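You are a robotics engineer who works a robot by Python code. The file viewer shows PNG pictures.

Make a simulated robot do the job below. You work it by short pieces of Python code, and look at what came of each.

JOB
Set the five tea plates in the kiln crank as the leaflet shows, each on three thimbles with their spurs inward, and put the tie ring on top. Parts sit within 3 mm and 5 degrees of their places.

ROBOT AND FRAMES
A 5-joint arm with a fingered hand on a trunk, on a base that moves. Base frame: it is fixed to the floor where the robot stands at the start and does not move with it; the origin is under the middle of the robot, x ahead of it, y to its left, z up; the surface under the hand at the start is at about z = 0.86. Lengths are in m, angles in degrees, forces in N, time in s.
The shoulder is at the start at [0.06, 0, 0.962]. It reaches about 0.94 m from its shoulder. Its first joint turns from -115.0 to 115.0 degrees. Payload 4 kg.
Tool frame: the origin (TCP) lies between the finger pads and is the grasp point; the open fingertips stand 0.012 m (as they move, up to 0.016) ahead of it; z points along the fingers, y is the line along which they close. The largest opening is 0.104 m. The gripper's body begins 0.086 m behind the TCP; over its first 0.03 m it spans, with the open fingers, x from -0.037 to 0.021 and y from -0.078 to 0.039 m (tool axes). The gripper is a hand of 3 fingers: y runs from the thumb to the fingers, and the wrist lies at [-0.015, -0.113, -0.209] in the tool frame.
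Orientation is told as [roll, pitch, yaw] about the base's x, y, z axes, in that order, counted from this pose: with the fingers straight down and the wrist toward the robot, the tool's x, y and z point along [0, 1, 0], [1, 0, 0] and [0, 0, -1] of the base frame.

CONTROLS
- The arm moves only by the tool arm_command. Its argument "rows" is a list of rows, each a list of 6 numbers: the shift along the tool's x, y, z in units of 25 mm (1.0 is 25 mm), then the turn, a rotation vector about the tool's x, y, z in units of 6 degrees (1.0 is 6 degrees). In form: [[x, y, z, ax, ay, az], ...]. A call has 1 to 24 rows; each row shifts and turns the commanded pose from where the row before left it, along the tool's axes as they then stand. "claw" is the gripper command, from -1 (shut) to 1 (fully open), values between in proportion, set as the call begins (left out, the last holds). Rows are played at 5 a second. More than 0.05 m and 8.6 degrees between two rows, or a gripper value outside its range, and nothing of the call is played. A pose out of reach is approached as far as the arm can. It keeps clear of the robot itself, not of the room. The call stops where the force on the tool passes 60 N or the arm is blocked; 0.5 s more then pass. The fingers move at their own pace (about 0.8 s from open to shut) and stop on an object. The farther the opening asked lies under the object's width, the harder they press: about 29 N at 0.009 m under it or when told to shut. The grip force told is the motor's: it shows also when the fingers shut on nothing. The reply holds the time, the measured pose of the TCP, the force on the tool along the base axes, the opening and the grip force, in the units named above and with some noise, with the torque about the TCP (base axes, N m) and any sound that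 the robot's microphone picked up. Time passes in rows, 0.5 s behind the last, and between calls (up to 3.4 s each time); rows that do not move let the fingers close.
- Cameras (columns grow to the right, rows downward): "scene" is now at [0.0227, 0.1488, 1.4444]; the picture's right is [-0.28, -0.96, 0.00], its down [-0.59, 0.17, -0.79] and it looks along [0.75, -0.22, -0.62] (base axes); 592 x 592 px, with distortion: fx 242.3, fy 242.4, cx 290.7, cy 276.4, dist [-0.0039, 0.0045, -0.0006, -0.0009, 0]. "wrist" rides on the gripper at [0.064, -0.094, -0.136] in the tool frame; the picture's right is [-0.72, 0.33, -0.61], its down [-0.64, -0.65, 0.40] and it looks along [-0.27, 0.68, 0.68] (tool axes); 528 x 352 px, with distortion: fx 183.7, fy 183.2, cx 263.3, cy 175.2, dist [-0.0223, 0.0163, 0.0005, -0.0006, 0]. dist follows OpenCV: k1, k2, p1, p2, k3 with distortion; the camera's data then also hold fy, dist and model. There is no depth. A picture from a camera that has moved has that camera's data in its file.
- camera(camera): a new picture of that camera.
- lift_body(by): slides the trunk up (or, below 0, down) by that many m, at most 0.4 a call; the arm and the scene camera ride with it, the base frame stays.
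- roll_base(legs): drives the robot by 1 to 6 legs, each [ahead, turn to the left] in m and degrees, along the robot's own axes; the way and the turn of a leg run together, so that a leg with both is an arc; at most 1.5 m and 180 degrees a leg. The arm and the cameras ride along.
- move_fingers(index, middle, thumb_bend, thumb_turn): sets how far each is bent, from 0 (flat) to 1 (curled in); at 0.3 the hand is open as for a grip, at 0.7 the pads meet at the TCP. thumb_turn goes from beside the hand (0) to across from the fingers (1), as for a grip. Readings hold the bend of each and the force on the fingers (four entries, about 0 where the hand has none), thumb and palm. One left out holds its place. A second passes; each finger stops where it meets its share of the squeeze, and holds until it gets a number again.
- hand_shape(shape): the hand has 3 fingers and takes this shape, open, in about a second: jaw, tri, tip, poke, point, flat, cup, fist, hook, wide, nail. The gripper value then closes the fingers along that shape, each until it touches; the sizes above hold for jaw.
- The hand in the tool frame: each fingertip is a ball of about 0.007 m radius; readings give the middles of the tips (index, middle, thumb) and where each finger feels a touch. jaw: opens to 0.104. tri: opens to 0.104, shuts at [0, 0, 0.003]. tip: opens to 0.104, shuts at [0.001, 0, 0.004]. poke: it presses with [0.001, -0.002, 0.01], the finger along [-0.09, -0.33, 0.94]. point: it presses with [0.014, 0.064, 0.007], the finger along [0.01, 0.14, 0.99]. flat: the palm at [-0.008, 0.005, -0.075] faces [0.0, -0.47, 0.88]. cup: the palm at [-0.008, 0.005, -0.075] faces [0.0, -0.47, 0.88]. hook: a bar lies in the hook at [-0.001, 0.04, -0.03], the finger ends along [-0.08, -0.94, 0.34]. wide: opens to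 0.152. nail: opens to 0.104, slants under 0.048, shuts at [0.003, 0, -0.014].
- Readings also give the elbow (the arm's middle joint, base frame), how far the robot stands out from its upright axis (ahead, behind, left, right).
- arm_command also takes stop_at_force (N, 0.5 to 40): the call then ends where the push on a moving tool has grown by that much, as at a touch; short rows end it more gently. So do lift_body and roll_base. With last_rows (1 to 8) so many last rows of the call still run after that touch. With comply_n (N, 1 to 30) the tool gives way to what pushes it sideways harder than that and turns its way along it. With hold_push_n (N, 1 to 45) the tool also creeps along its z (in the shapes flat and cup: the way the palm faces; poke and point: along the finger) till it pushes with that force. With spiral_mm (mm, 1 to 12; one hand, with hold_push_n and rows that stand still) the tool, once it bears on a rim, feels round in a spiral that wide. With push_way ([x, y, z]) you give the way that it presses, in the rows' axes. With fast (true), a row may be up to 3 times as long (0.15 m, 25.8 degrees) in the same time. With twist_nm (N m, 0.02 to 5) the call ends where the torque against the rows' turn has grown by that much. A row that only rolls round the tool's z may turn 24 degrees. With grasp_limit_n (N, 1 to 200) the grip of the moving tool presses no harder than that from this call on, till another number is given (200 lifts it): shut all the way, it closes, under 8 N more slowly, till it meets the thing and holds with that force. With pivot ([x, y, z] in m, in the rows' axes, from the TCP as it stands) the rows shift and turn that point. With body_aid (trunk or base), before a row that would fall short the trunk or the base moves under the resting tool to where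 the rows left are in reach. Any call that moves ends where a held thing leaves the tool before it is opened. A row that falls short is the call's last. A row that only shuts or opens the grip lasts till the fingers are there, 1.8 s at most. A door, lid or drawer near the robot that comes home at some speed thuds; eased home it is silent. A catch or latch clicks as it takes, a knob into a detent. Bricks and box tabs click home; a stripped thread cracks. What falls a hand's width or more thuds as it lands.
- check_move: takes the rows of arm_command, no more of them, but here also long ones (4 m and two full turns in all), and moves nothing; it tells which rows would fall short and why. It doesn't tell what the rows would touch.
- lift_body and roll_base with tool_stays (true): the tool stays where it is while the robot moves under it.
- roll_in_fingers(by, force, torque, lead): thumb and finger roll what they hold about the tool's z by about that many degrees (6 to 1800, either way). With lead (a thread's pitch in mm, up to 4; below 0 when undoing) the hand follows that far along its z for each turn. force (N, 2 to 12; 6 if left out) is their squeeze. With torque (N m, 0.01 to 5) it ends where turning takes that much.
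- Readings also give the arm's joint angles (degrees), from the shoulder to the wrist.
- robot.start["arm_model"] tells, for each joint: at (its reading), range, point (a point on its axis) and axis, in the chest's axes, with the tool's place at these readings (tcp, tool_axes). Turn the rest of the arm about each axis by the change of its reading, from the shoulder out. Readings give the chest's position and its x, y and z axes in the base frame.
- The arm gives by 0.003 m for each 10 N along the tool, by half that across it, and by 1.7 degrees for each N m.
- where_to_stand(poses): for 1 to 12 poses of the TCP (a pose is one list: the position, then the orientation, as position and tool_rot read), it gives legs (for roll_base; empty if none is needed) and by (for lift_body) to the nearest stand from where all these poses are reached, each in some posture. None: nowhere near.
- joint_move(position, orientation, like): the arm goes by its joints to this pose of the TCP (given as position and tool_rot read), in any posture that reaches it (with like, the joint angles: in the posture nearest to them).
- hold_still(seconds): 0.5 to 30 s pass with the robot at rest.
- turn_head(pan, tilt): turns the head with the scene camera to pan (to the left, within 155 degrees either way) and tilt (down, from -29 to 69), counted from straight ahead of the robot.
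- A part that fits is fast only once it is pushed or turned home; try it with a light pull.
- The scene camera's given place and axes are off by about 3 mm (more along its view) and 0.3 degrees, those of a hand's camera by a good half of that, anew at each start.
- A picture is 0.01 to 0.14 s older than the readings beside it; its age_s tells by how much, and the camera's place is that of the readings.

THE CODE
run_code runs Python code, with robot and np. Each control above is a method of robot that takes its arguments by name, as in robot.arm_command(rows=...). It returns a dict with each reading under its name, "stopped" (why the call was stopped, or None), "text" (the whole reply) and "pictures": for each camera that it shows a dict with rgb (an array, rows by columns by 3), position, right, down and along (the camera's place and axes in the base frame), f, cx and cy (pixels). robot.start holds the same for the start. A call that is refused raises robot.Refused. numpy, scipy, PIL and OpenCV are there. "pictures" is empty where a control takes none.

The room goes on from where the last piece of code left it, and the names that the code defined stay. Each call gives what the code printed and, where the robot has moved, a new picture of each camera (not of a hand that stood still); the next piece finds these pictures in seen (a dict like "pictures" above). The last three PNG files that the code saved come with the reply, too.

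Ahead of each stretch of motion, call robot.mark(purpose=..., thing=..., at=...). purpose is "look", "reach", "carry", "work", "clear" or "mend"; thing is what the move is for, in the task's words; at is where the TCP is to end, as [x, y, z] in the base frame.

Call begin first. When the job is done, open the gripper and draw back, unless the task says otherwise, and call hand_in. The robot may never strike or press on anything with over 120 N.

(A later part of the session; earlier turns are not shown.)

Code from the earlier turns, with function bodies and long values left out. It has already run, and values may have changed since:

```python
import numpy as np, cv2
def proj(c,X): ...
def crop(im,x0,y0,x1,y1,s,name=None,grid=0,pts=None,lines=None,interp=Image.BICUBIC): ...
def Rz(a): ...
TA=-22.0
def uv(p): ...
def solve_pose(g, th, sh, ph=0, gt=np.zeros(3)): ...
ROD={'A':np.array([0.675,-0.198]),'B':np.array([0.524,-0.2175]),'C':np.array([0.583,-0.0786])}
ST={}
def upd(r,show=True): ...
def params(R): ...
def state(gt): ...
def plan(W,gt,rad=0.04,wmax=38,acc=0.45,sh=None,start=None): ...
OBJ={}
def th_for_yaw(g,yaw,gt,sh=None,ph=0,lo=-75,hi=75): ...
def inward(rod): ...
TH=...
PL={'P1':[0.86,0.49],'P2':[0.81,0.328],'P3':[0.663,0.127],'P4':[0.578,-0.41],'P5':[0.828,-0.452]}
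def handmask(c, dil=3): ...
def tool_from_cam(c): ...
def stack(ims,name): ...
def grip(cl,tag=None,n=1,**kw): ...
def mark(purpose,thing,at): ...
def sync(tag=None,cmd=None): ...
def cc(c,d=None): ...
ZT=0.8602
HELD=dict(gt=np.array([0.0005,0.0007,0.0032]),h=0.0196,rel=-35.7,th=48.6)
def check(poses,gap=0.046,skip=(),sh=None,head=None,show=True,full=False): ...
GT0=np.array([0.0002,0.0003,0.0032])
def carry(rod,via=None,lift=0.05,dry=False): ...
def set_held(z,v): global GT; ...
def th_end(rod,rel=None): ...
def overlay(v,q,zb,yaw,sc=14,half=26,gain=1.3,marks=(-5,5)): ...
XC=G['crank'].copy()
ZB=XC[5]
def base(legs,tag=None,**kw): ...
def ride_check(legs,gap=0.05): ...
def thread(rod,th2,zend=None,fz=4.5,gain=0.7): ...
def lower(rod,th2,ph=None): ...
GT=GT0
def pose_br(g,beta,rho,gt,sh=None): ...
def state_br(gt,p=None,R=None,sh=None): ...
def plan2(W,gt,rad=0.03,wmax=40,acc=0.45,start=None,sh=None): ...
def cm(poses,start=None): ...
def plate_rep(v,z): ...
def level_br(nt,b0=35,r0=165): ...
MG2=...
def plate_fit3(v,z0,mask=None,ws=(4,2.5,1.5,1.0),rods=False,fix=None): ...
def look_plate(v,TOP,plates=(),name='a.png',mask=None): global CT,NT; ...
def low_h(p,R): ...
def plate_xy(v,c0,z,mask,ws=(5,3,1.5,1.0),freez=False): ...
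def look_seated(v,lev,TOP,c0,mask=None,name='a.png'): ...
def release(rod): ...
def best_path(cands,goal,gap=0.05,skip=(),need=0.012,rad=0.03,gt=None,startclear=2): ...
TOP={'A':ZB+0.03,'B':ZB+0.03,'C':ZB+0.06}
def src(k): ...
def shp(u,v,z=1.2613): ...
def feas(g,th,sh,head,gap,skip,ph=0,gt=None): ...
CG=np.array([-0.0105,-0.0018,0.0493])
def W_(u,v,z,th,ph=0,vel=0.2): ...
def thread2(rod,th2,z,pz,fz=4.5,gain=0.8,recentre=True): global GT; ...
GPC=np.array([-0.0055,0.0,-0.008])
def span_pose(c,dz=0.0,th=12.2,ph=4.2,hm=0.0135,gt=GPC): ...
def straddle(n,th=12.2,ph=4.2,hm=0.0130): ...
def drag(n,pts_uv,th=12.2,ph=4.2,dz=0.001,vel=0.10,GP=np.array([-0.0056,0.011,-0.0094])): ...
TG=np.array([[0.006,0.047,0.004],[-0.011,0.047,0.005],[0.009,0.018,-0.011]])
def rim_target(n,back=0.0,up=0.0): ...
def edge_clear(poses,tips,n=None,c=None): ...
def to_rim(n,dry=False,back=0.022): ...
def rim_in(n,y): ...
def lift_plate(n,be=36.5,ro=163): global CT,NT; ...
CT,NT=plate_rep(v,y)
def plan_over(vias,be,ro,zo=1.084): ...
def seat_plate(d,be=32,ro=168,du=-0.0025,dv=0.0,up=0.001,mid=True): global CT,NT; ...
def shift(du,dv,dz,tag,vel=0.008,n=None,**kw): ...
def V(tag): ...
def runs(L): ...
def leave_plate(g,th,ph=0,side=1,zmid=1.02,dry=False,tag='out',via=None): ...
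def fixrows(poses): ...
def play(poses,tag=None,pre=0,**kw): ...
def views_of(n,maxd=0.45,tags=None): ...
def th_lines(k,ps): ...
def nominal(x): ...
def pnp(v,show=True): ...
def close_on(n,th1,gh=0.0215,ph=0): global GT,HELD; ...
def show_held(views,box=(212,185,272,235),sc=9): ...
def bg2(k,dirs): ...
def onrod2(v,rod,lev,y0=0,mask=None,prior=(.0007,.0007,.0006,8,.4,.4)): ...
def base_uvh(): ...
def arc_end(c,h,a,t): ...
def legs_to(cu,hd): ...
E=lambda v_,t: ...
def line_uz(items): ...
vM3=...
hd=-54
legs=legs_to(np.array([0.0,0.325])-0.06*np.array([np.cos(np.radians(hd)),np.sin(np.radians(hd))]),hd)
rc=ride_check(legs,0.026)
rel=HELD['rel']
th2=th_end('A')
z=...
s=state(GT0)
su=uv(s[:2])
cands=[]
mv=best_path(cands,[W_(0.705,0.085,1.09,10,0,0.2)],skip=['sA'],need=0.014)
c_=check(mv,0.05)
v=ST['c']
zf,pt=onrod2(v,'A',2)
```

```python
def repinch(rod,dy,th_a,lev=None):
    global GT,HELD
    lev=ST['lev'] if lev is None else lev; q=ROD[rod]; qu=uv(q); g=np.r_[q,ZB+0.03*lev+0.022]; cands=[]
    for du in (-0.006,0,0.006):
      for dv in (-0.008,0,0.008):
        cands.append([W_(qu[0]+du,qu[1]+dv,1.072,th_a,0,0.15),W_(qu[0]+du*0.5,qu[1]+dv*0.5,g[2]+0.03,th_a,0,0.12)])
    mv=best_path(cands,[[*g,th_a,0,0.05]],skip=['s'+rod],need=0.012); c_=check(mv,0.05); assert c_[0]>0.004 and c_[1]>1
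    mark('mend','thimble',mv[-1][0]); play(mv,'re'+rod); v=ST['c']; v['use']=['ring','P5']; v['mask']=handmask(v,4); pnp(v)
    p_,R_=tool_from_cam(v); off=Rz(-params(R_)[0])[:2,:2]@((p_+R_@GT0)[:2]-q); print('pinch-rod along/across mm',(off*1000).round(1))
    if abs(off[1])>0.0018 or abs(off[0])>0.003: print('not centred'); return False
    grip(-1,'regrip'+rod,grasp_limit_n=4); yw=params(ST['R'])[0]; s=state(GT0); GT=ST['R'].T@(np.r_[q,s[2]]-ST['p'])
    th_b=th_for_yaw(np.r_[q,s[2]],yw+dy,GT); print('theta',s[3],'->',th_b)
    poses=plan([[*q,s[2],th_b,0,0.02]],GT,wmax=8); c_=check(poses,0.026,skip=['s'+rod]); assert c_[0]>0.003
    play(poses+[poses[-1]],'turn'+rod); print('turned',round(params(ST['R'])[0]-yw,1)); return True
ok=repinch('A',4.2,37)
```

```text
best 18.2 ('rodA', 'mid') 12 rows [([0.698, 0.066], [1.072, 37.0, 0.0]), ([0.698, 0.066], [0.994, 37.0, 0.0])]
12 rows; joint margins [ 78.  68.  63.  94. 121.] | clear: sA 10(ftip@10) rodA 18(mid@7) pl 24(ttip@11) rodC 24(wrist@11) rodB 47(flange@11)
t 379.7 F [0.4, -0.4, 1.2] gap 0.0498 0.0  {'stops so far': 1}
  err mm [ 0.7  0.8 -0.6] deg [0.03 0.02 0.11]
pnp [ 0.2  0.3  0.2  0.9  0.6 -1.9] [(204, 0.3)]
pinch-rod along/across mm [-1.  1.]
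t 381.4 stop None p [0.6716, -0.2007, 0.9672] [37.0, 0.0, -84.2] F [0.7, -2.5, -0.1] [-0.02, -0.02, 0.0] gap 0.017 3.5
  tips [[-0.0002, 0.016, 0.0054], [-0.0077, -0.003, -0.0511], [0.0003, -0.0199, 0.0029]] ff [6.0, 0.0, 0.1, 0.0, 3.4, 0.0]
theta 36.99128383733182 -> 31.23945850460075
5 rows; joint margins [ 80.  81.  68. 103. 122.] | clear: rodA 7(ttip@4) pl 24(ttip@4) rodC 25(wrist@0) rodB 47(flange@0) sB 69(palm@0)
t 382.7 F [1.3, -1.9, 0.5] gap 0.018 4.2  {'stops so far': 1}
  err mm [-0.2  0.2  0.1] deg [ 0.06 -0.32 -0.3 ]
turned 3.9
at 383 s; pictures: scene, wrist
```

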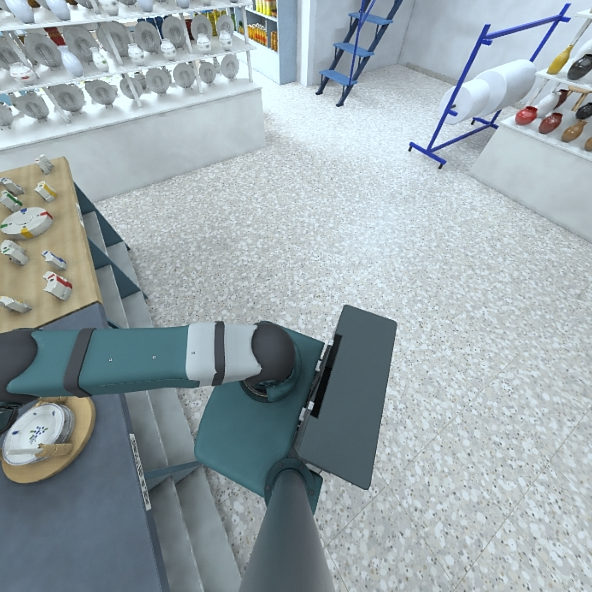

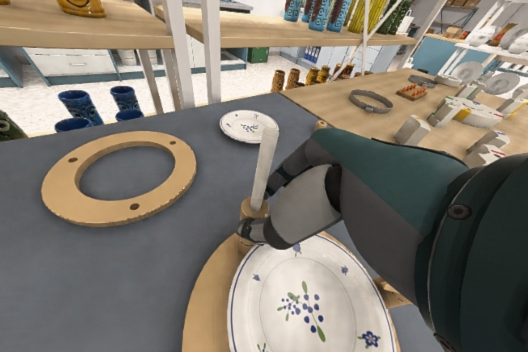

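```python
release('A'); s=state(GT0); su=uv(s[:2]); cands=[]
for du in (-0.006,0,0.006):
  for dv in (-0.008,0,0.006):
        cands.append([W_(su[0]+du,su[1]+dv,s[2]+0.045,31,0,0.12),W_(su[0]+du,su[1]+dv,1.076,26,0,0.2)])
mv=best_path(cands,[W_(0.725,0.065,1.085,20,2,0.2)],skip=['sA'],need=0.014); c_=check(mv,0.05); assert c_[0]>0.005 and c_[1]>1
mark('clear','thimble',mv[-1][0]); play(mv,'outA2b')
v=ST['c']; v['use']=['ring','P5']; v['mask']=handmask(v,4); M=pnp(v); zf,pt=onrod2(v,'A',2); stack([overlay(v,ROD['A'],ZB+0.06,inward('A'),sc=14,half=22,gain=1.1),pt.show()],'a.png')
```

```text
gap 0.0492 [0.1, 0.0, 0.0, 0.0, 0.0, 0.0]
best 15.5 ('rodA', 'mid') 7 rows [([0.693, 0.059], [1.009, 31.0, 0.0]), ([0.693, 0.059], [1.076, 26.0, 0.0])]
7 rows; joint margins [ 79.  70.  61.  93. 126.] | clear: sA 10(ttip@0) rodA 16(mid@0) pl 30(ttip@0) rodC 37(flange@0) rodB 50(flange@0)
t 386.0 F [0.7, 0.4, 0.4] gap 0.0498 0.0  {'stops so far': 1}
  err mm [-0.3  0.2  0.4] deg [0.2  0.28 0.11]
pnp [-0.4 -0.5 -0.6  2.  -0.4 -0.6] [(229, 0.33)]
outA2b A off [-0.7  0.5] dz -0.4 yaw err 0.9 +- 0.6 [ 0.3 -0.4] 4.3
at 386 s; pictures: scene, wrist, a.png
```

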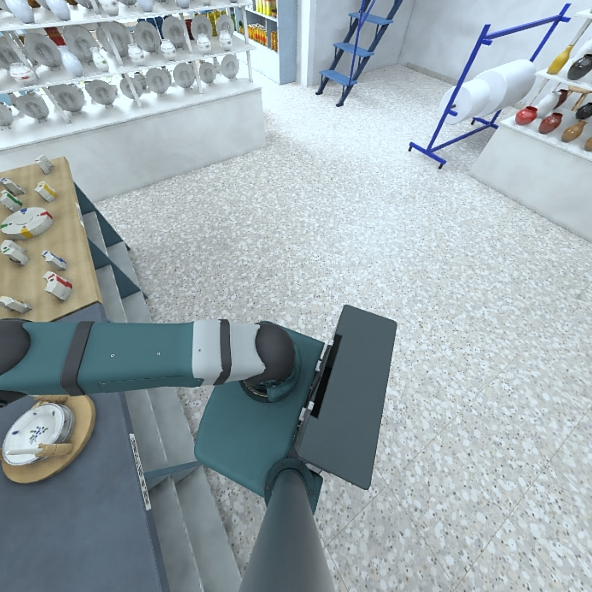

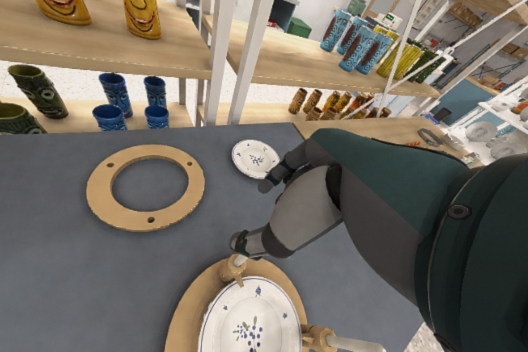

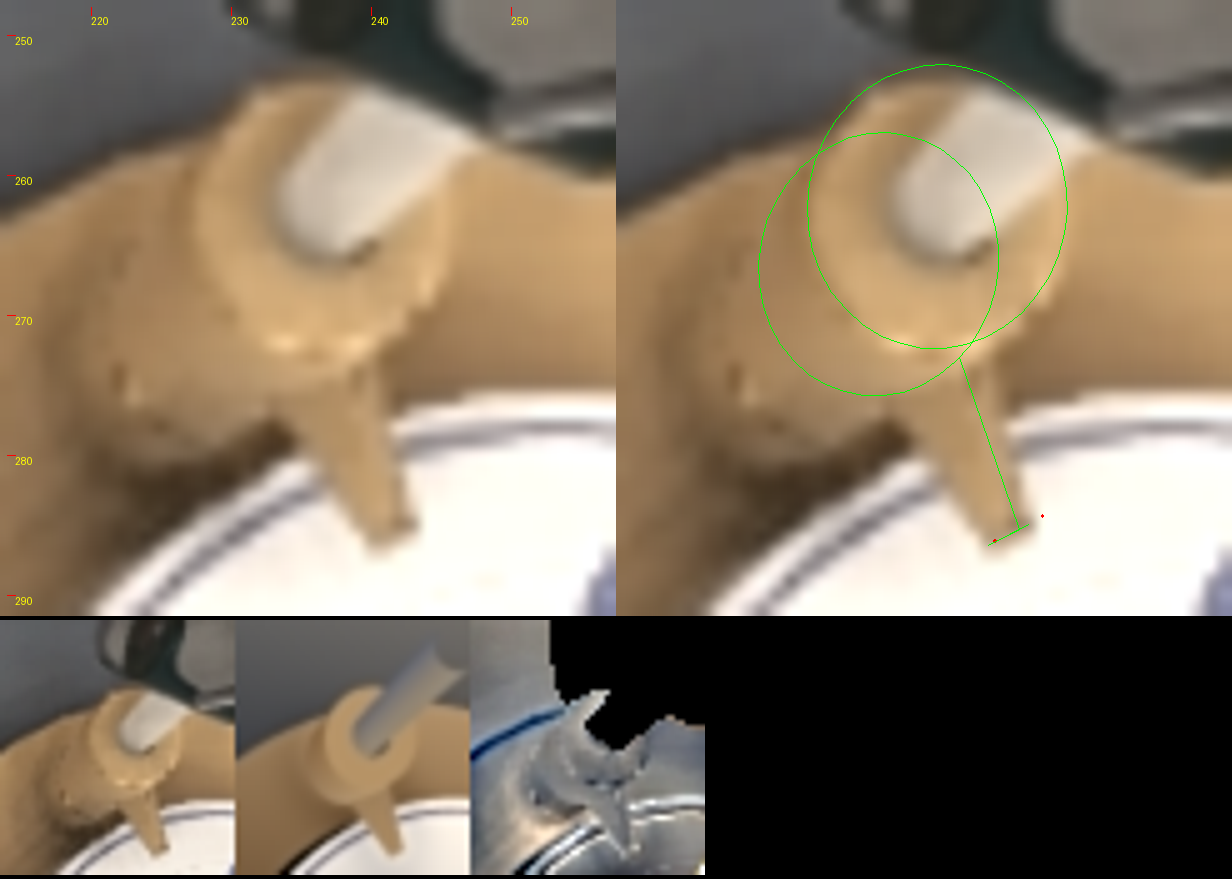

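```python
mark('look','tea plate',ST['p']); r=robot.turn_head(pan=58,tilt=52); upd(r,False)
y,q_,pts=plate_xy(V('left1'),np.array(PL['P2']),ZT+0.0159,handmask(V('left1'),4)); print('P2',uv(y[:2]),q_); PL['P2']=list(y[:2])
y,q_,pts=plate_xy(V('left1'),np.array(PL['P1']),ZT+0.0159,handmask(V('left1'),4)); print('P1',uv(y[:2]),q_); PL['P1']=list(y[:2])
def hover_plate(n,via=(),hz=0.04,th=12.2,ph=4.2):
    g=span_pose(PL[n],th=th,ph=ph); p_,R_,yw,al=solve_pose(g,th,ST['sh'],ph,GPC); gh=p_+R_@GT0+[0,0,hz]
    mv=plan([list(w) for w in via]+[[*gh,th,ph,0.2]],GT0,rad=0.08); c_=check(mv,0.05); assert c_[0]>0.008 and c_[1]>1
    mark('reach','tea plate',p_); play(mv,'hov'+n)
    r=robot.hand_shape(shape='wide'); upd(r); ST['shape']='wide'; sync('wide'+n); ST['ptips']=np.array(r['fingertips'])
    v=ST['c']; y,q_,pts=plate_xy(v,np.array(PL[n]),ZT+0.0159,handmask(v,4)); print(uv(y[:2]),q_,'shift',((y[:2]-PL[n])*1000).round(1)); PL[n]=list(y[:2])
    stack([np.array(crop(v['rgb'],0,0,528,352,2,pts=pts))],'a.png')
hover_plate('P2',via=[W_(0.66,0.30,1.09,14,4,0.24)],hz=0.115)
v=ST['c']; u=proj(cc(v),np.array([[*TH['L5'][:2],ZT+0.015]]))[0]; print(u); stack([np.array(crop(np.clip(v['rgb']*1.3,0,255),int(u[0])-30,int(u[1])-20,int(u[0])+30,int(u[1])+20,16,grid=10))],'b.png')
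```

```text
P2 [0.6354 0.6074] (59, 76, np.float64(0.081))
P1 [0.6196 0.7813] (76, 80, np.float64(0.101))
16 rows; joint margins [ 35.  58.  55.  93. 140.] | clear: rodA 32(ttip@0) P2 94(ftip@15) rodC 102(thumb@2) sA 108(ftip@1) table 111(ftip@15)
t 392.1 F [0.1, 0.2, 1.0] gap 0.0498 0.1  {'stops so far': 1}
  err mm [ 0.3  2.8 -2.3] deg [-0.07  0.02  0.25]
t 393.0 stop None p [0.8189, 0.3353, 0.9822] [12.2, 4.2, -16.8] F [-0.8, 0.0, -0.3] [0.02, -0.03, 0.02] gap 0.1507 0.1
[0.635  0.6083] (73, 61, np.float64(0.067)) shift [-0.1  1. ]
[202.7499  73.9071]
at 393 s; pictures: scene, wrist, a.png, b.png
```

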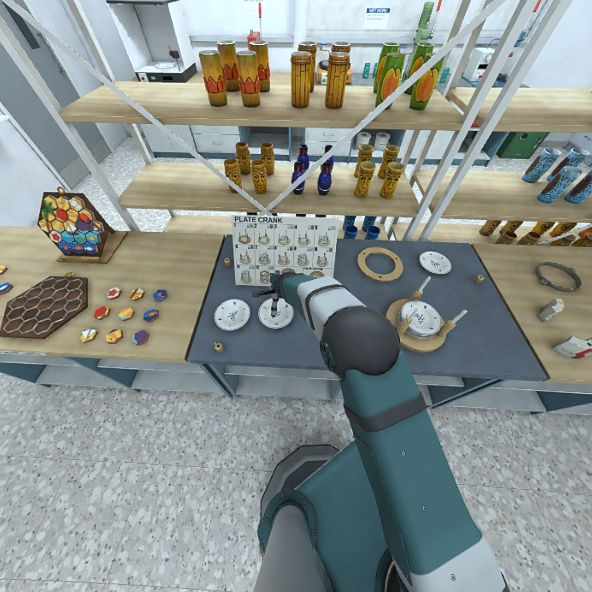

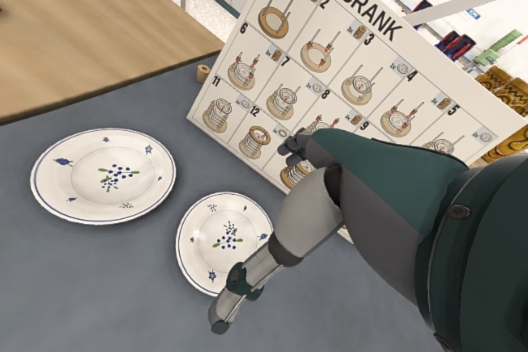

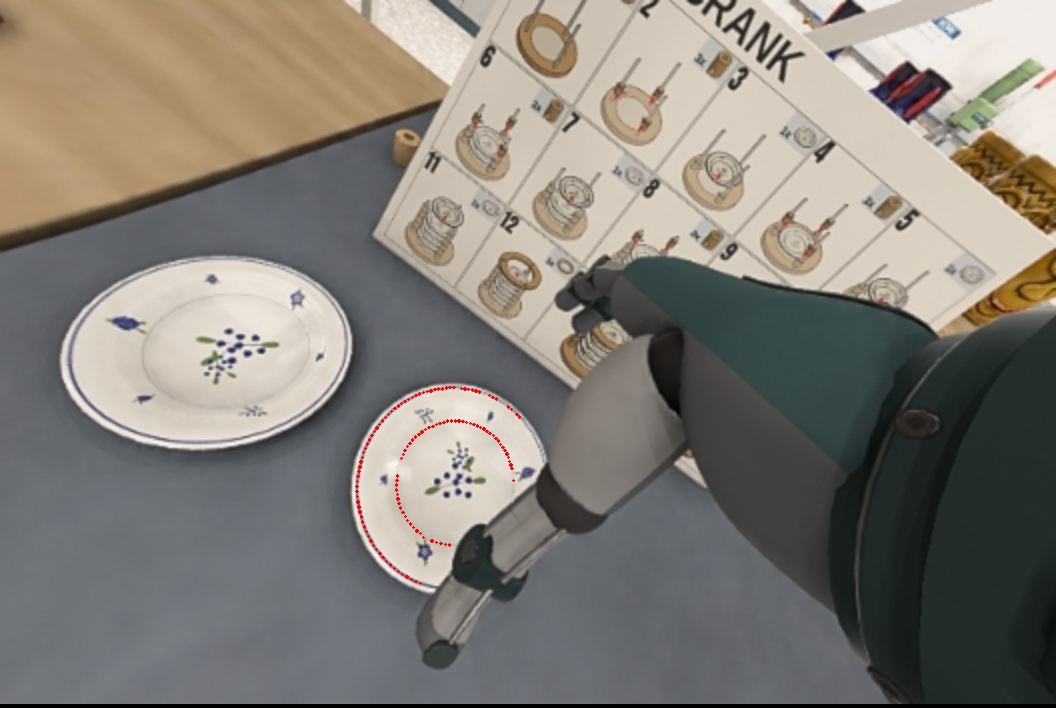

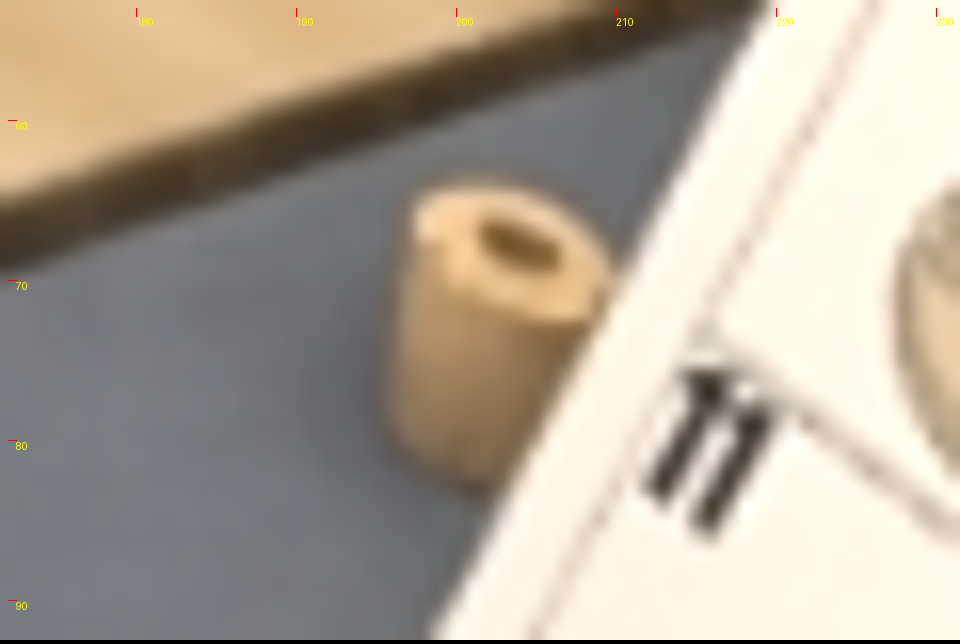

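```python
def straddle(n,th=12.2,ph=4.2,hm=0.0130):
    c=np.array(PL[n]); g=span_pose(c,th=th,ph=ph,hm=hm); p_,R_,yw,al=solve_pose(g,th,ST['sh'],ph,GPC); yd=np.r_[Rz(yw)[:2,0],0]
    W=[[*(g+0.0015*yd+[0,0,0.025]),th,ph,0.13],[*(g+0.001*yd),th,ph,0.04],[*(g-0.0075*yd),th,ph,0.025]]
    poses=plan(W,GPC,rad=[0.01,0.003,0]); c_=check(poses,skip=[n]); assert c_[0]>0.002
    mark('reach','tea plate',poses[-1][0]); r=play(poses,'at'+n,grasp_limit_n=4)
    hs=lambda r:[round(float((ST['p']+ST['R']@np.array(t))[2]-ZT)*1000,1) for t in r['fingertips']]
    print(hs(r),r['fingertips'],r['finger forces'])
    if r['stopped'] or max(r['finger forces'])>3 or hs(r)[1]<9.5 or hs(r)[1]>16.5: return None
    r=robot.move_fingers(thumb_bend=0.5,thumb_turn=0.98); upd(r); sync('span'+n); print(r['fingertips'],r['finger forces'],r['bend'],hs(r))
    v=ST['c']; y,q_,pts=plate_fit3(v,np.r_[(ST['p']+ST['R']@np.array([-0.006,0.009,-0.008]))[:2],ZT+0.0159,0,0],mask=handmask(v,4)); print(q_,y[2]-ZT); ct,nt=plate_rep(v,y)
    return y if np.hypot(*y[3:5])<2 and abs(ct[0]+0.0056)<0.004 else None
y=straddle('P2')
if y is not None: y=drag('P2',[(0.458,0.46)])
```

```text
9 rows; joint margins [ 34.  76.  69. 106. 150.] | clear: table 4(ftip@7) leaf 44(ftip@6) P1 100(ftip@8) L1 181(ttip@8) L5 259(ftip@4)
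t 395.1 F [-0.1, 0.5, 0.4] gap 0.1509 0.1  {'stops so far': 1}
  err mm [ 0.  -1.5 -0. ] deg [-0.02 -0.01 -0.11]
[17.7, 12.4, 28.6] [[0.006, 0.0831, -0.0141], [-0.011, 0.0838, -0.0124], [0.0003, -0.0832, -0.0141]] [0.1, 0.0, 0.0, 0.0, 0.0, 0.0]
t 396.4 stop None p [0.8111, 0.3328, 0.8696] [12.3, 4.2, -16.8] F [0.6, -0.7, 0.9] [0.04, 0.03, 0.0] gap 0.1365 0.2
[[0.006, 0.0831, -0.0141], [-0.011, 0.0838, -0.0124], [0.0054, -0.0678, -0.0038]] [0.0, 0.0, 0.0, 0.0, 0.3, 0.0] [0.14, 0.16, 0.17, 1.0] [17.8, 12.5, 18.8]
(75, 46, np.float64(0.034)) 0.016314430615066766
centre [0.8167 0.3258 0.8765] uv [0.6352 0.608 ] far edge down -0.2 left down -0.2 | tool: c [-0.0042  0.007  -0.009 ] n [ 0.208 -0.07  -0.976] pitch -85.9 | tips r,z [(np.float64(77.0), 1.8), (np.float64(77.1), -3.4), (np.float64(75.5), 2.1)]
15 rows; joint margins [ 35.  72.  24.  83. 150.] | clear: table 5(ftip@0) leaf 51(ftip@0) P1 100(ttip@0) L1 178(ttip@0) crank 263(palm@14)
t 399.7 F [0.3, 0.7, 0.9] gap 0.1333 1.6  {'stops so far': 1}
  err mm [-0.5 -1.1  0.4] deg [-0.08 -0.1  -0.02]
[[0.0054, 0.0829, -0.0144], [-0.011, 0.0838, -0.0124], [0.0053, -0.0654, -0.0005]] [0.5, 1.3, 0.1, 0.1, 1.5, 0.0] [np.float64(19.7), np.float64(14.2), np.float64(16.6)]
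(66, 47, np.float64(0.033)) 0.01638507722116156
centre [0.5978 0.2576 0.8766] uv [0.4577 0.4628] far edge down -0.1 left down -0.1 | tool: c [-0.0019  0.0106 -0.0073] n [ 0.21  -0.068 -0.975] pitch -86.0 | tips r,z [(np.float64(72.9), 3.5), (np.float64(73.9), -2.0), (np.float64(76.7), 0.0)]
at 400 s; pictures: scene, wrist, a.png
```

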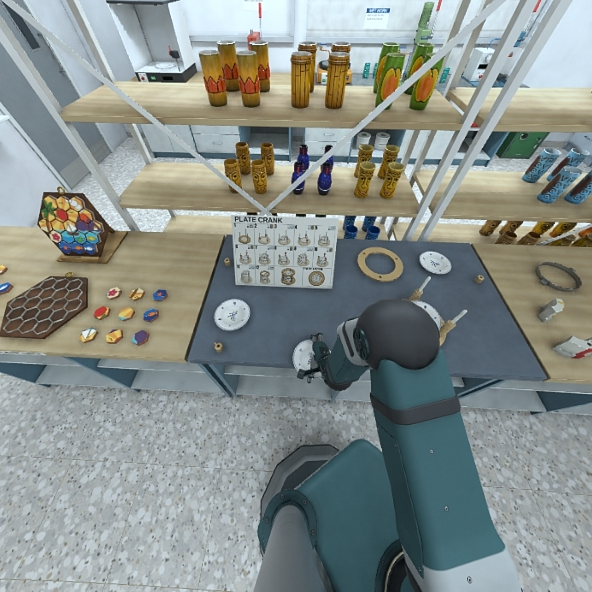

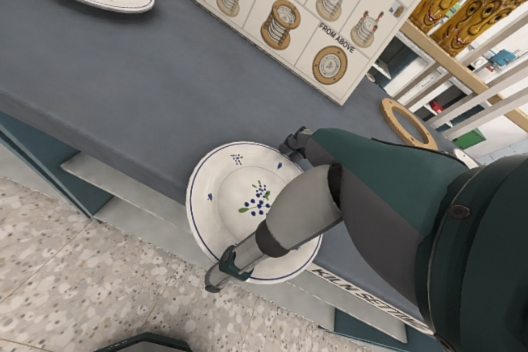

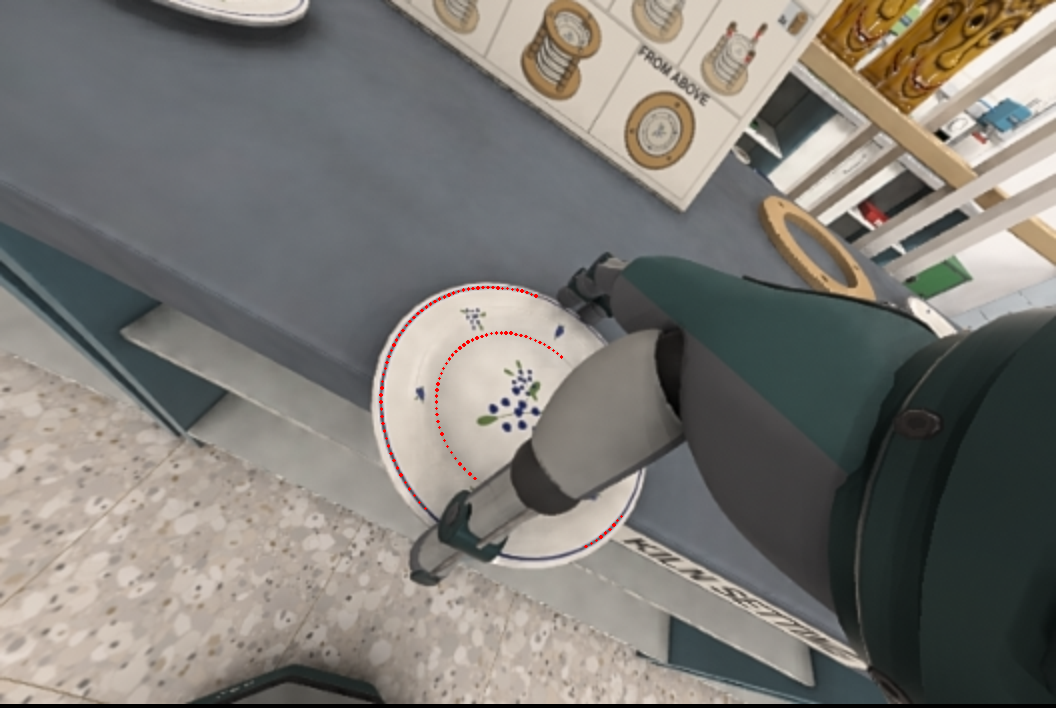

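```python
def pre_rim(n):
    to_rim(n)
    r=robot.move_fingers(thumb_bend=0.85); upd(r); sync('th'+n); print(r['fingertips'],r['bend'],r['finger forces'])
    v=ST['c']; y,q_,pts=plate_fit3(v,np.r_[PL[n],ZT+0.016,0,0],mask=MG2|handmask(v,3)); print(q_,y[2]-ZT); plate_rep(v,y)
    stack([np.array(crop(v['rgb'],130,90,340,310,3,pts=pts))],'a.png'); return y
y=pre_rim('P2')
```

```text
(-1, -0.008, 21, (((0.0363), 'ftip', 0), ((0.0216), 'ftip', 0), (17.3)), (((0.0355), 'ftip', 16), ((0.0088), 'ftip', 8), (5.0)), 2, (0.05, 0.02, 0.03, 20, 135))
21 rows; joint margins [41. 59.  6. 73.  2.] | clear: leaf 223(ftip@1) P1 246(ftip@0) crank 247(finger@7) sC 249(finger@7) rodC 258(finger@7)
t 401.5 F [-0.3, 0.3, 0.7] gap 0.1521 0.1  {'stops so far': 1}
  err mm [-0.3  1.6 -1.1] deg [ 0.1   0.13 -0.04]
t 405.3 F [0.1, -0.1, -0.2] gap 0.0787 0.0  {'out of reach, approached as far as the arm can': "row 18 (row 18: the arm would meet the robot's body; short by 0.007 m and 6.0 degrees)", 'stops so far': 1}
  err mm [-2.1  5.6  7.2] deg [-3.92  3.02  7.77]
t 406.3 stop None p [0.5281, 0.2524, 0.9066] [18.5, 61.8, -153.0] F [0.4, 0.1, 0.2] [-0.02, -0.04, 0.02] gap 0.0187 0.0
[[0.0063, 0.0472, 0.0035], [-0.0112, 0.0468, 0.0037], [0.0075, 0.0159, -0.0096]] [0.39, 0.4, 0.84, 1.0] [0.0, 0.0, 0.1, 0.0, 0.0, 0.1]
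(85, 86, np.float64(0.052)) 0.015488390158708065
centre [0.5977 0.2589 0.8757] uv [0.4572 0.464 ] far edge down 0.1 left down -0.1 | tool: c [ 0.0018 -0.0031  0.0766] n [ 0.151 -0.882 -0.447] pitch -26.9 | tips r,z [(np.float64(88.2), -11.1), (np.float64(88.3), -13.4), (np.float64(85.5), 22.6)]
at 406 s; pictures: scene, wrist, a.png
```

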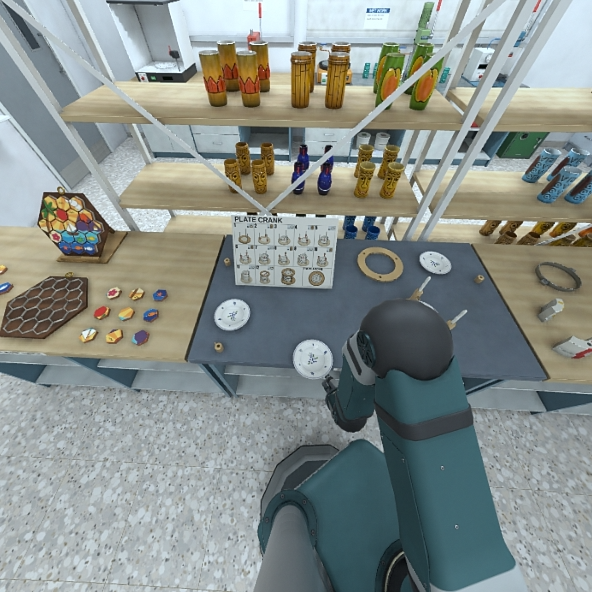

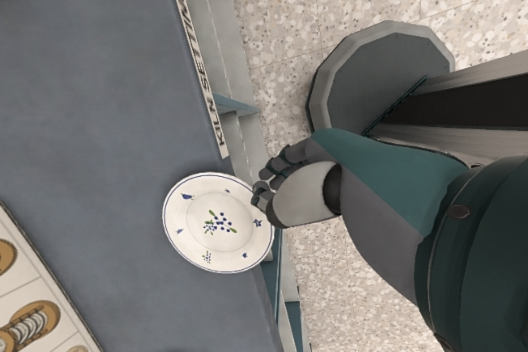

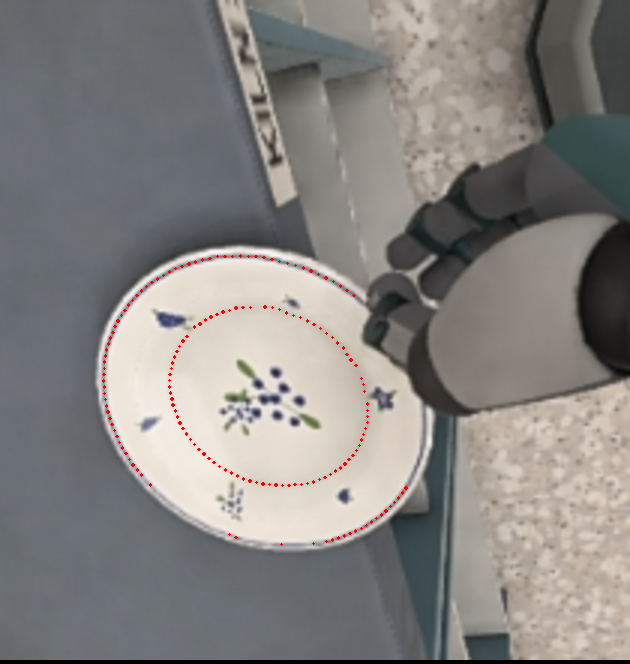

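```python
CG2=CG+[0,0,-0.0015]
def rim_plan(n,y,be=30,ro=170,dz=0.0015):
    PL[n]=list(y[:2]); c=np.r_[y[:2],ZT+0.0159+dz]; p,R,az=pose_br(c,be,ro,CG2); zd=R[:,2]*[1,1,0]; zd/=np.linalg.norm(zd)
    return plan2([[*(c-0.003*zd+[0,0,0.004]),be,ro,0.04],[*c,be,ro,0.015]],CG2,rad=0.003,wmax=20),c
poses,c=rim_plan('P2',y); print(state_br(CG2),edge_clear(poses,TG,None)); r=cm(poses)
ad=np.r_[Rz(TA+10)[:2,0],0]
P2_=plan2([[*(c+[0,0,0.012]),33,167,0.03],[*(c+[0,0,0.035]+0.012*ad),38,163,0.05]],CG2,start=[*c,30,170]); r=cm(poses+P2_)
```

```text
[  0.5693   0.2679   0.8856  27.3665 160.9065] ((np.float64(0.014), 'ftip', 5), (1,), np.float64(5.0))
every row is in reach
fingertips at the last pose, as now bent (base frame): [[0.539, 0.238, 0.852], [0.538, 0.255, 0.851], [0.538, 0.239, 0.886]]
every row is in reach
fingertips at the last pose, as now bent (base frame): [[0.556, 0.228, 0.882], [0.554, 0.245, 0.879], [0.551, 0.232, 0.916]]
at 406 s; pictures: scene, wrist
```

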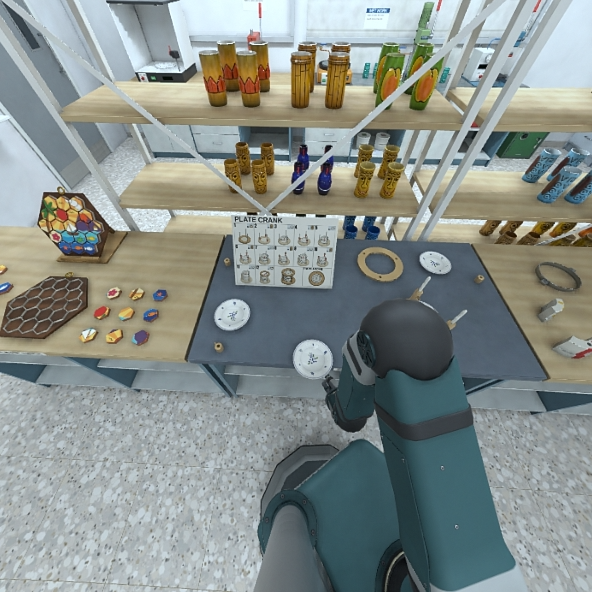

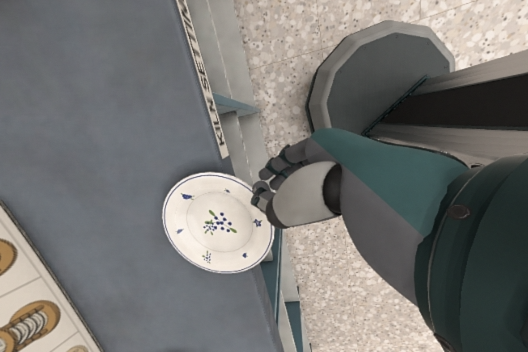

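```python
mark('reach','tea plate',poses[-1][0]); r=play(poses+[poses[-1]],'rimP2'); print(r['fingertips'],r['finger forces'])
v=ST['c']; y,q_,pts=plate_fit3(v,np.r_[PL['P2'],ZT+0.0157,0,0],mask=MG2); print(q_,y[2]-ZT); ct,nt=plate_rep(v,y); print('vs CG',((ct-CG)*1000).round(1),state_br(CG))
stack([np.array(crop(v['rgb'],130,90,340,310,3,pts=pts))],'a.png')
```

```text
t 407.9 F [-0.8, -0.1, -1.0] gap 0.0181 0.0  {'stops so far': 1}
  err mm [ 0.3 -0.8  0.7] deg [ 0.   -0.47 -0.16]
[[0.0063, 0.0472, 0.0035], [-0.0112, 0.0468, 0.0037], [0.0091, 0.0176, -0.0106]] [0.0, 0.0, 0.0, 0.0, 0.0, 0.0]
(83, 68, np.float64(0.041)) 0.016321652228528882
centre [0.5973 0.2587 0.8765] uv [0.4569 0.4636] far edge down 0.1 left down 0.1 | tool: c [-0.0115  0.0004  0.0479] n [ 0.085 -0.918 -0.386] pitch -22.8 | tips r,z [(np.float64(62.3), -24.3), (np.float64(58.8), -25.5), (np.float64(63.7), 8.5)]
vs CG [-1.   2.2 -1.4] [  0.5995   0.258    0.8781  30.4631 170.0656]
at 408 s; pictures: scene, wrist, a.png
```

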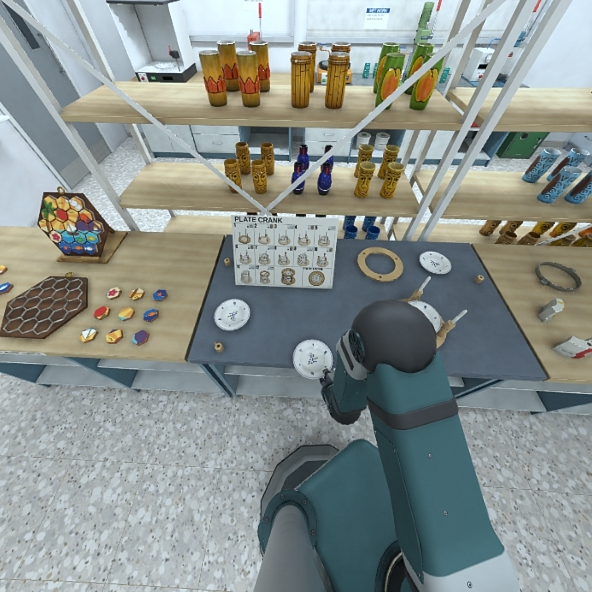

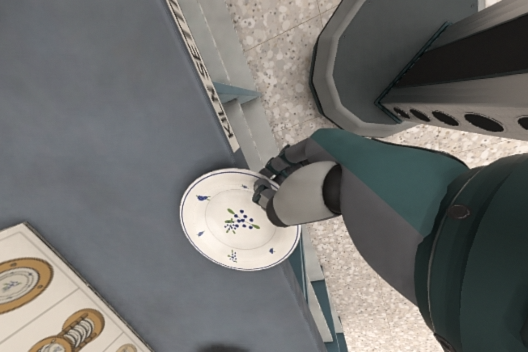

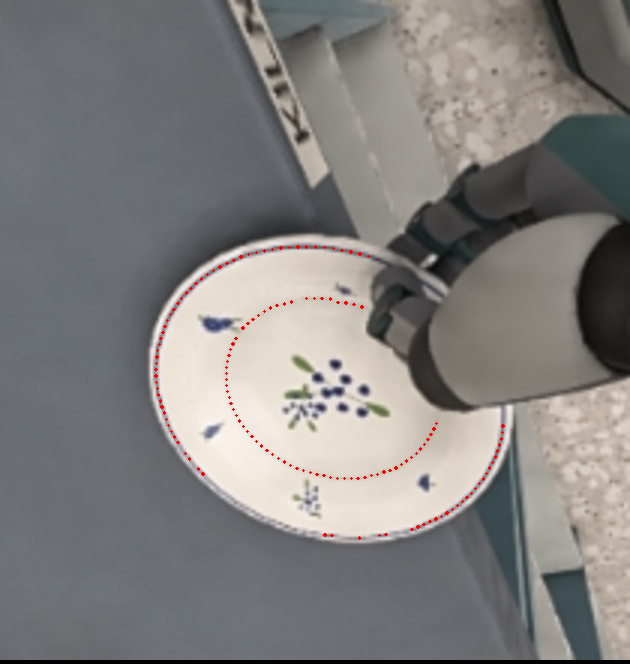

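```python
def grip_plate(n,y):
    global CT,NT
    r=robot.move_fingers(index=0.70,middle=0.60); upd(r); sync('g'+n); print(r['fingertips'],r['bend'],r['finger forces'],r.get('touch'),r.get('mean force'))
    v=ST['c']; y,q_,pts=plate_fit3(v,np.r_[(ST['p']+ST['R']@np.array([-0.011,-0.003,0.051])),0,0],mask=MG2,ws=(6,4,2.5,1.5,1.0)); print(q_,y[2]-ZT); CT,NT=plate_rep(v,y); print(level_br(NT)); return y,r
y,r=grip_plate('P2',y)
if r['finger forces'][4]>11 and min(r['finger forces'][:2])>3 and CT[2]<0.055: y=lift_plate('P2',be=38,ro=161)
```

```text
t 409.2 stop None p [0.5536, 0.2459, 0.8964] [12.7, 66.5, -165.7] F [-0.1, 0.5, 0.2] [-0.06, 0.02, 0.01] gap 0.003 22.8
[[0.0069, 0.0237, 0.0077], [-0.0111, 0.02, 0.0045], [0.008, 0.0129, -0.0074]] [0.55, 0.6, 0.79, 1.0] [13.1, 10.1, 0.0, 0.0, 22.7, 0.0] [[0.0095, 0.0215, -0.0032], [-0.0096, 0.016, 0.0059], [0.0049, 0.0164, -0.0019]] [-0.06, 0.15, -0.14]
(89, 76, np.float64(0.05)) 0.021503079764059296
centre [0.6048 0.2554 0.8817] uv [0.4651 0.4633] far edge down 2.4 left down -7.0 | tool: c [-0.0078 -0.0074  0.0529] n [ 0.21  -0.914 -0.348] pitch -20.8 | tips r,z [(np.float64(56.0), -9.6), (np.float64(55.0), -8.9), (np.float64(65.3), 5.7)]
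[ 34.1585 158.0229]
((np.float64(0.0121), 'ftip', 0), (1,), np.float64(6.8))
t 410.9 F [0.1, 0.7, -1.3] gap 0.0027 22.3  {'stops so far': 1}
  err mm [-0.1  1.5  0.6] deg [0.15 0.15 0.03]
[[0.0069, 0.0237, 0.0077], [-0.0114, 0.0191, 0.0045], [0.008, 0.0129, -0.0074]] [0.54, 0.6, 0.79, 1.0] [13.1, 9.3, 0.1, 0.0, 20.9, 0.1]
(83, 73, np.float64(0.052))
centre [0.6174 0.2534 0.9153] uv [0.4775 0.4662] far edge down -0.9 left down -4.5 | tool: c [-0.007  -0.0055  0.0543] n [ 0.273 -0.916 -0.295] pitch -17.9 | tips r,z [(np.float64(56.0), -9.2), (np.float64(55.0), -9.1), (np.float64(65.9), 5.4)]
[ 38.1242 153.7781]
at 411 s; pictures: scene, wrist, a.png
```

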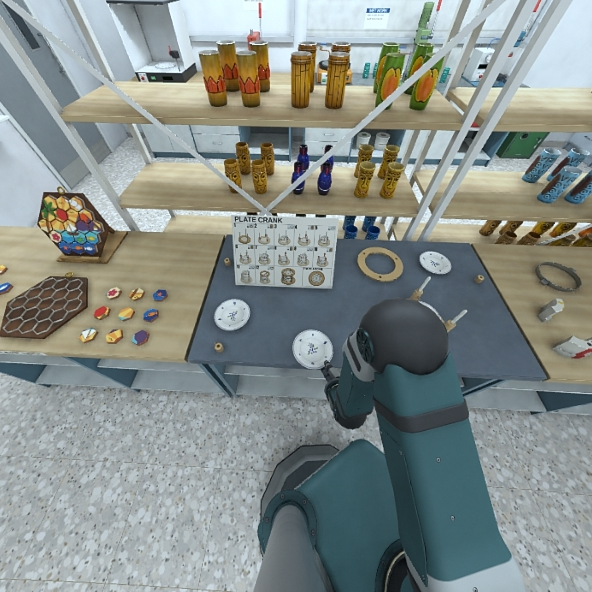

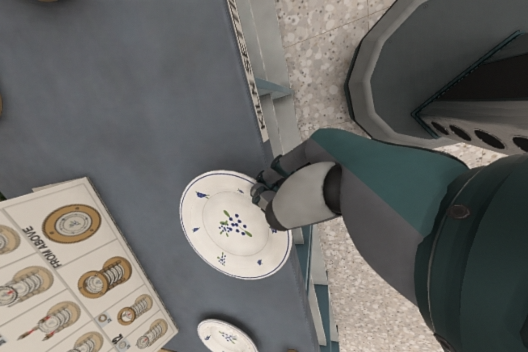

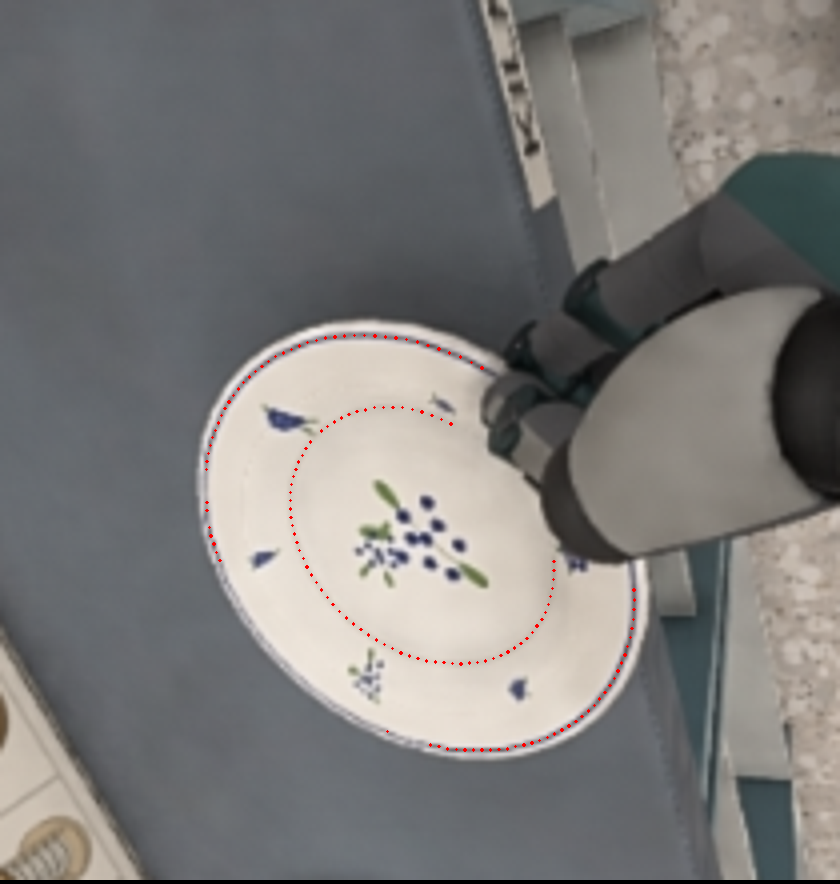

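```python
ST['ptips']=np.array(ST['r']['fingertips']); OBJ['pl']=(XC[:2].copy(),0.0705,ST['plate_top']-0.004)
be,ro=level_br(NT); poses=plan_over([(0.55,0.43,0.98,0.15),(0.60,0.26,1.115,0.18)],be,ro); rc=cm(poses)
if 'every row' in rc['text']:
    r=play(poses,'overP2'); print(r['fingertips'],r['bend'],r['finger forces'])
    y,d=look_plate(ST['c'],TOP,plates=[ST['plate_top']]); print(level_br(NT),d)
```

```text
21 rows; joint margins [43. 39.  9. 68. 11.] | clear: table 36(palm@0) rodC 41(ftip@14) rodB 53(ftip@20) sB 106(ftip@20) sC 109(ftip@20)
plate (np.float64(0.012), 'A', 20) ((np.float64(0.0385), 'ftip', 0), (1,), np.float64(8.9))
every row is in reach
fingertips at the last pose, as now bent (base frame): [[0.536, -0.159, 1.076], [0.542, -0.142, 1.075], [0.527, -0.151, 1.09]]
t 415.4 F [-0.4, -0.1, -2.0] gap 0.0027 21.6  {'stops so far': 1}
  err mm [-0.1 -0.6 -1.4] deg [ 0.06 -0.24 -0.23]
[[0.0069, 0.0237, 0.0077], [-0.0114, 0.0191, 0.0045], [0.008, 0.0129, -0.0074]] [0.55, 0.61, 0.79, 1.0] [12.9, 9.3, 0.0, 0.0, 20.4, 0.1]
(86, 73, np.float64(0.047))
centre [ 0.592  -0.1697  1.0821] uv [0.6124 0.0645] far edge down 0.8 left down -1.1 | tool: c [-0.0063 -0.0048  0.0552] n [ 0.29  -0.915 -0.279] pitch -17.0 | tips r,z [(np.float64(56.2), -9.0), (np.float64(55.6), -9.2), (np.float64(66.4), 5.4)]
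crank off mm [ 0.62 -0.04  0.95] {'A': 0, 'B': 48, 'C': 17, 'base': 10, 'disc': 2} med 0.1
plate - crank (uv mm) [ 0.2261 -2.0095] z above base 199.2
[ 39.3043 152.7166] [ 0.0006 -0.      0.0009]
at 415 s; pictures: scene, wrist, a.png
```

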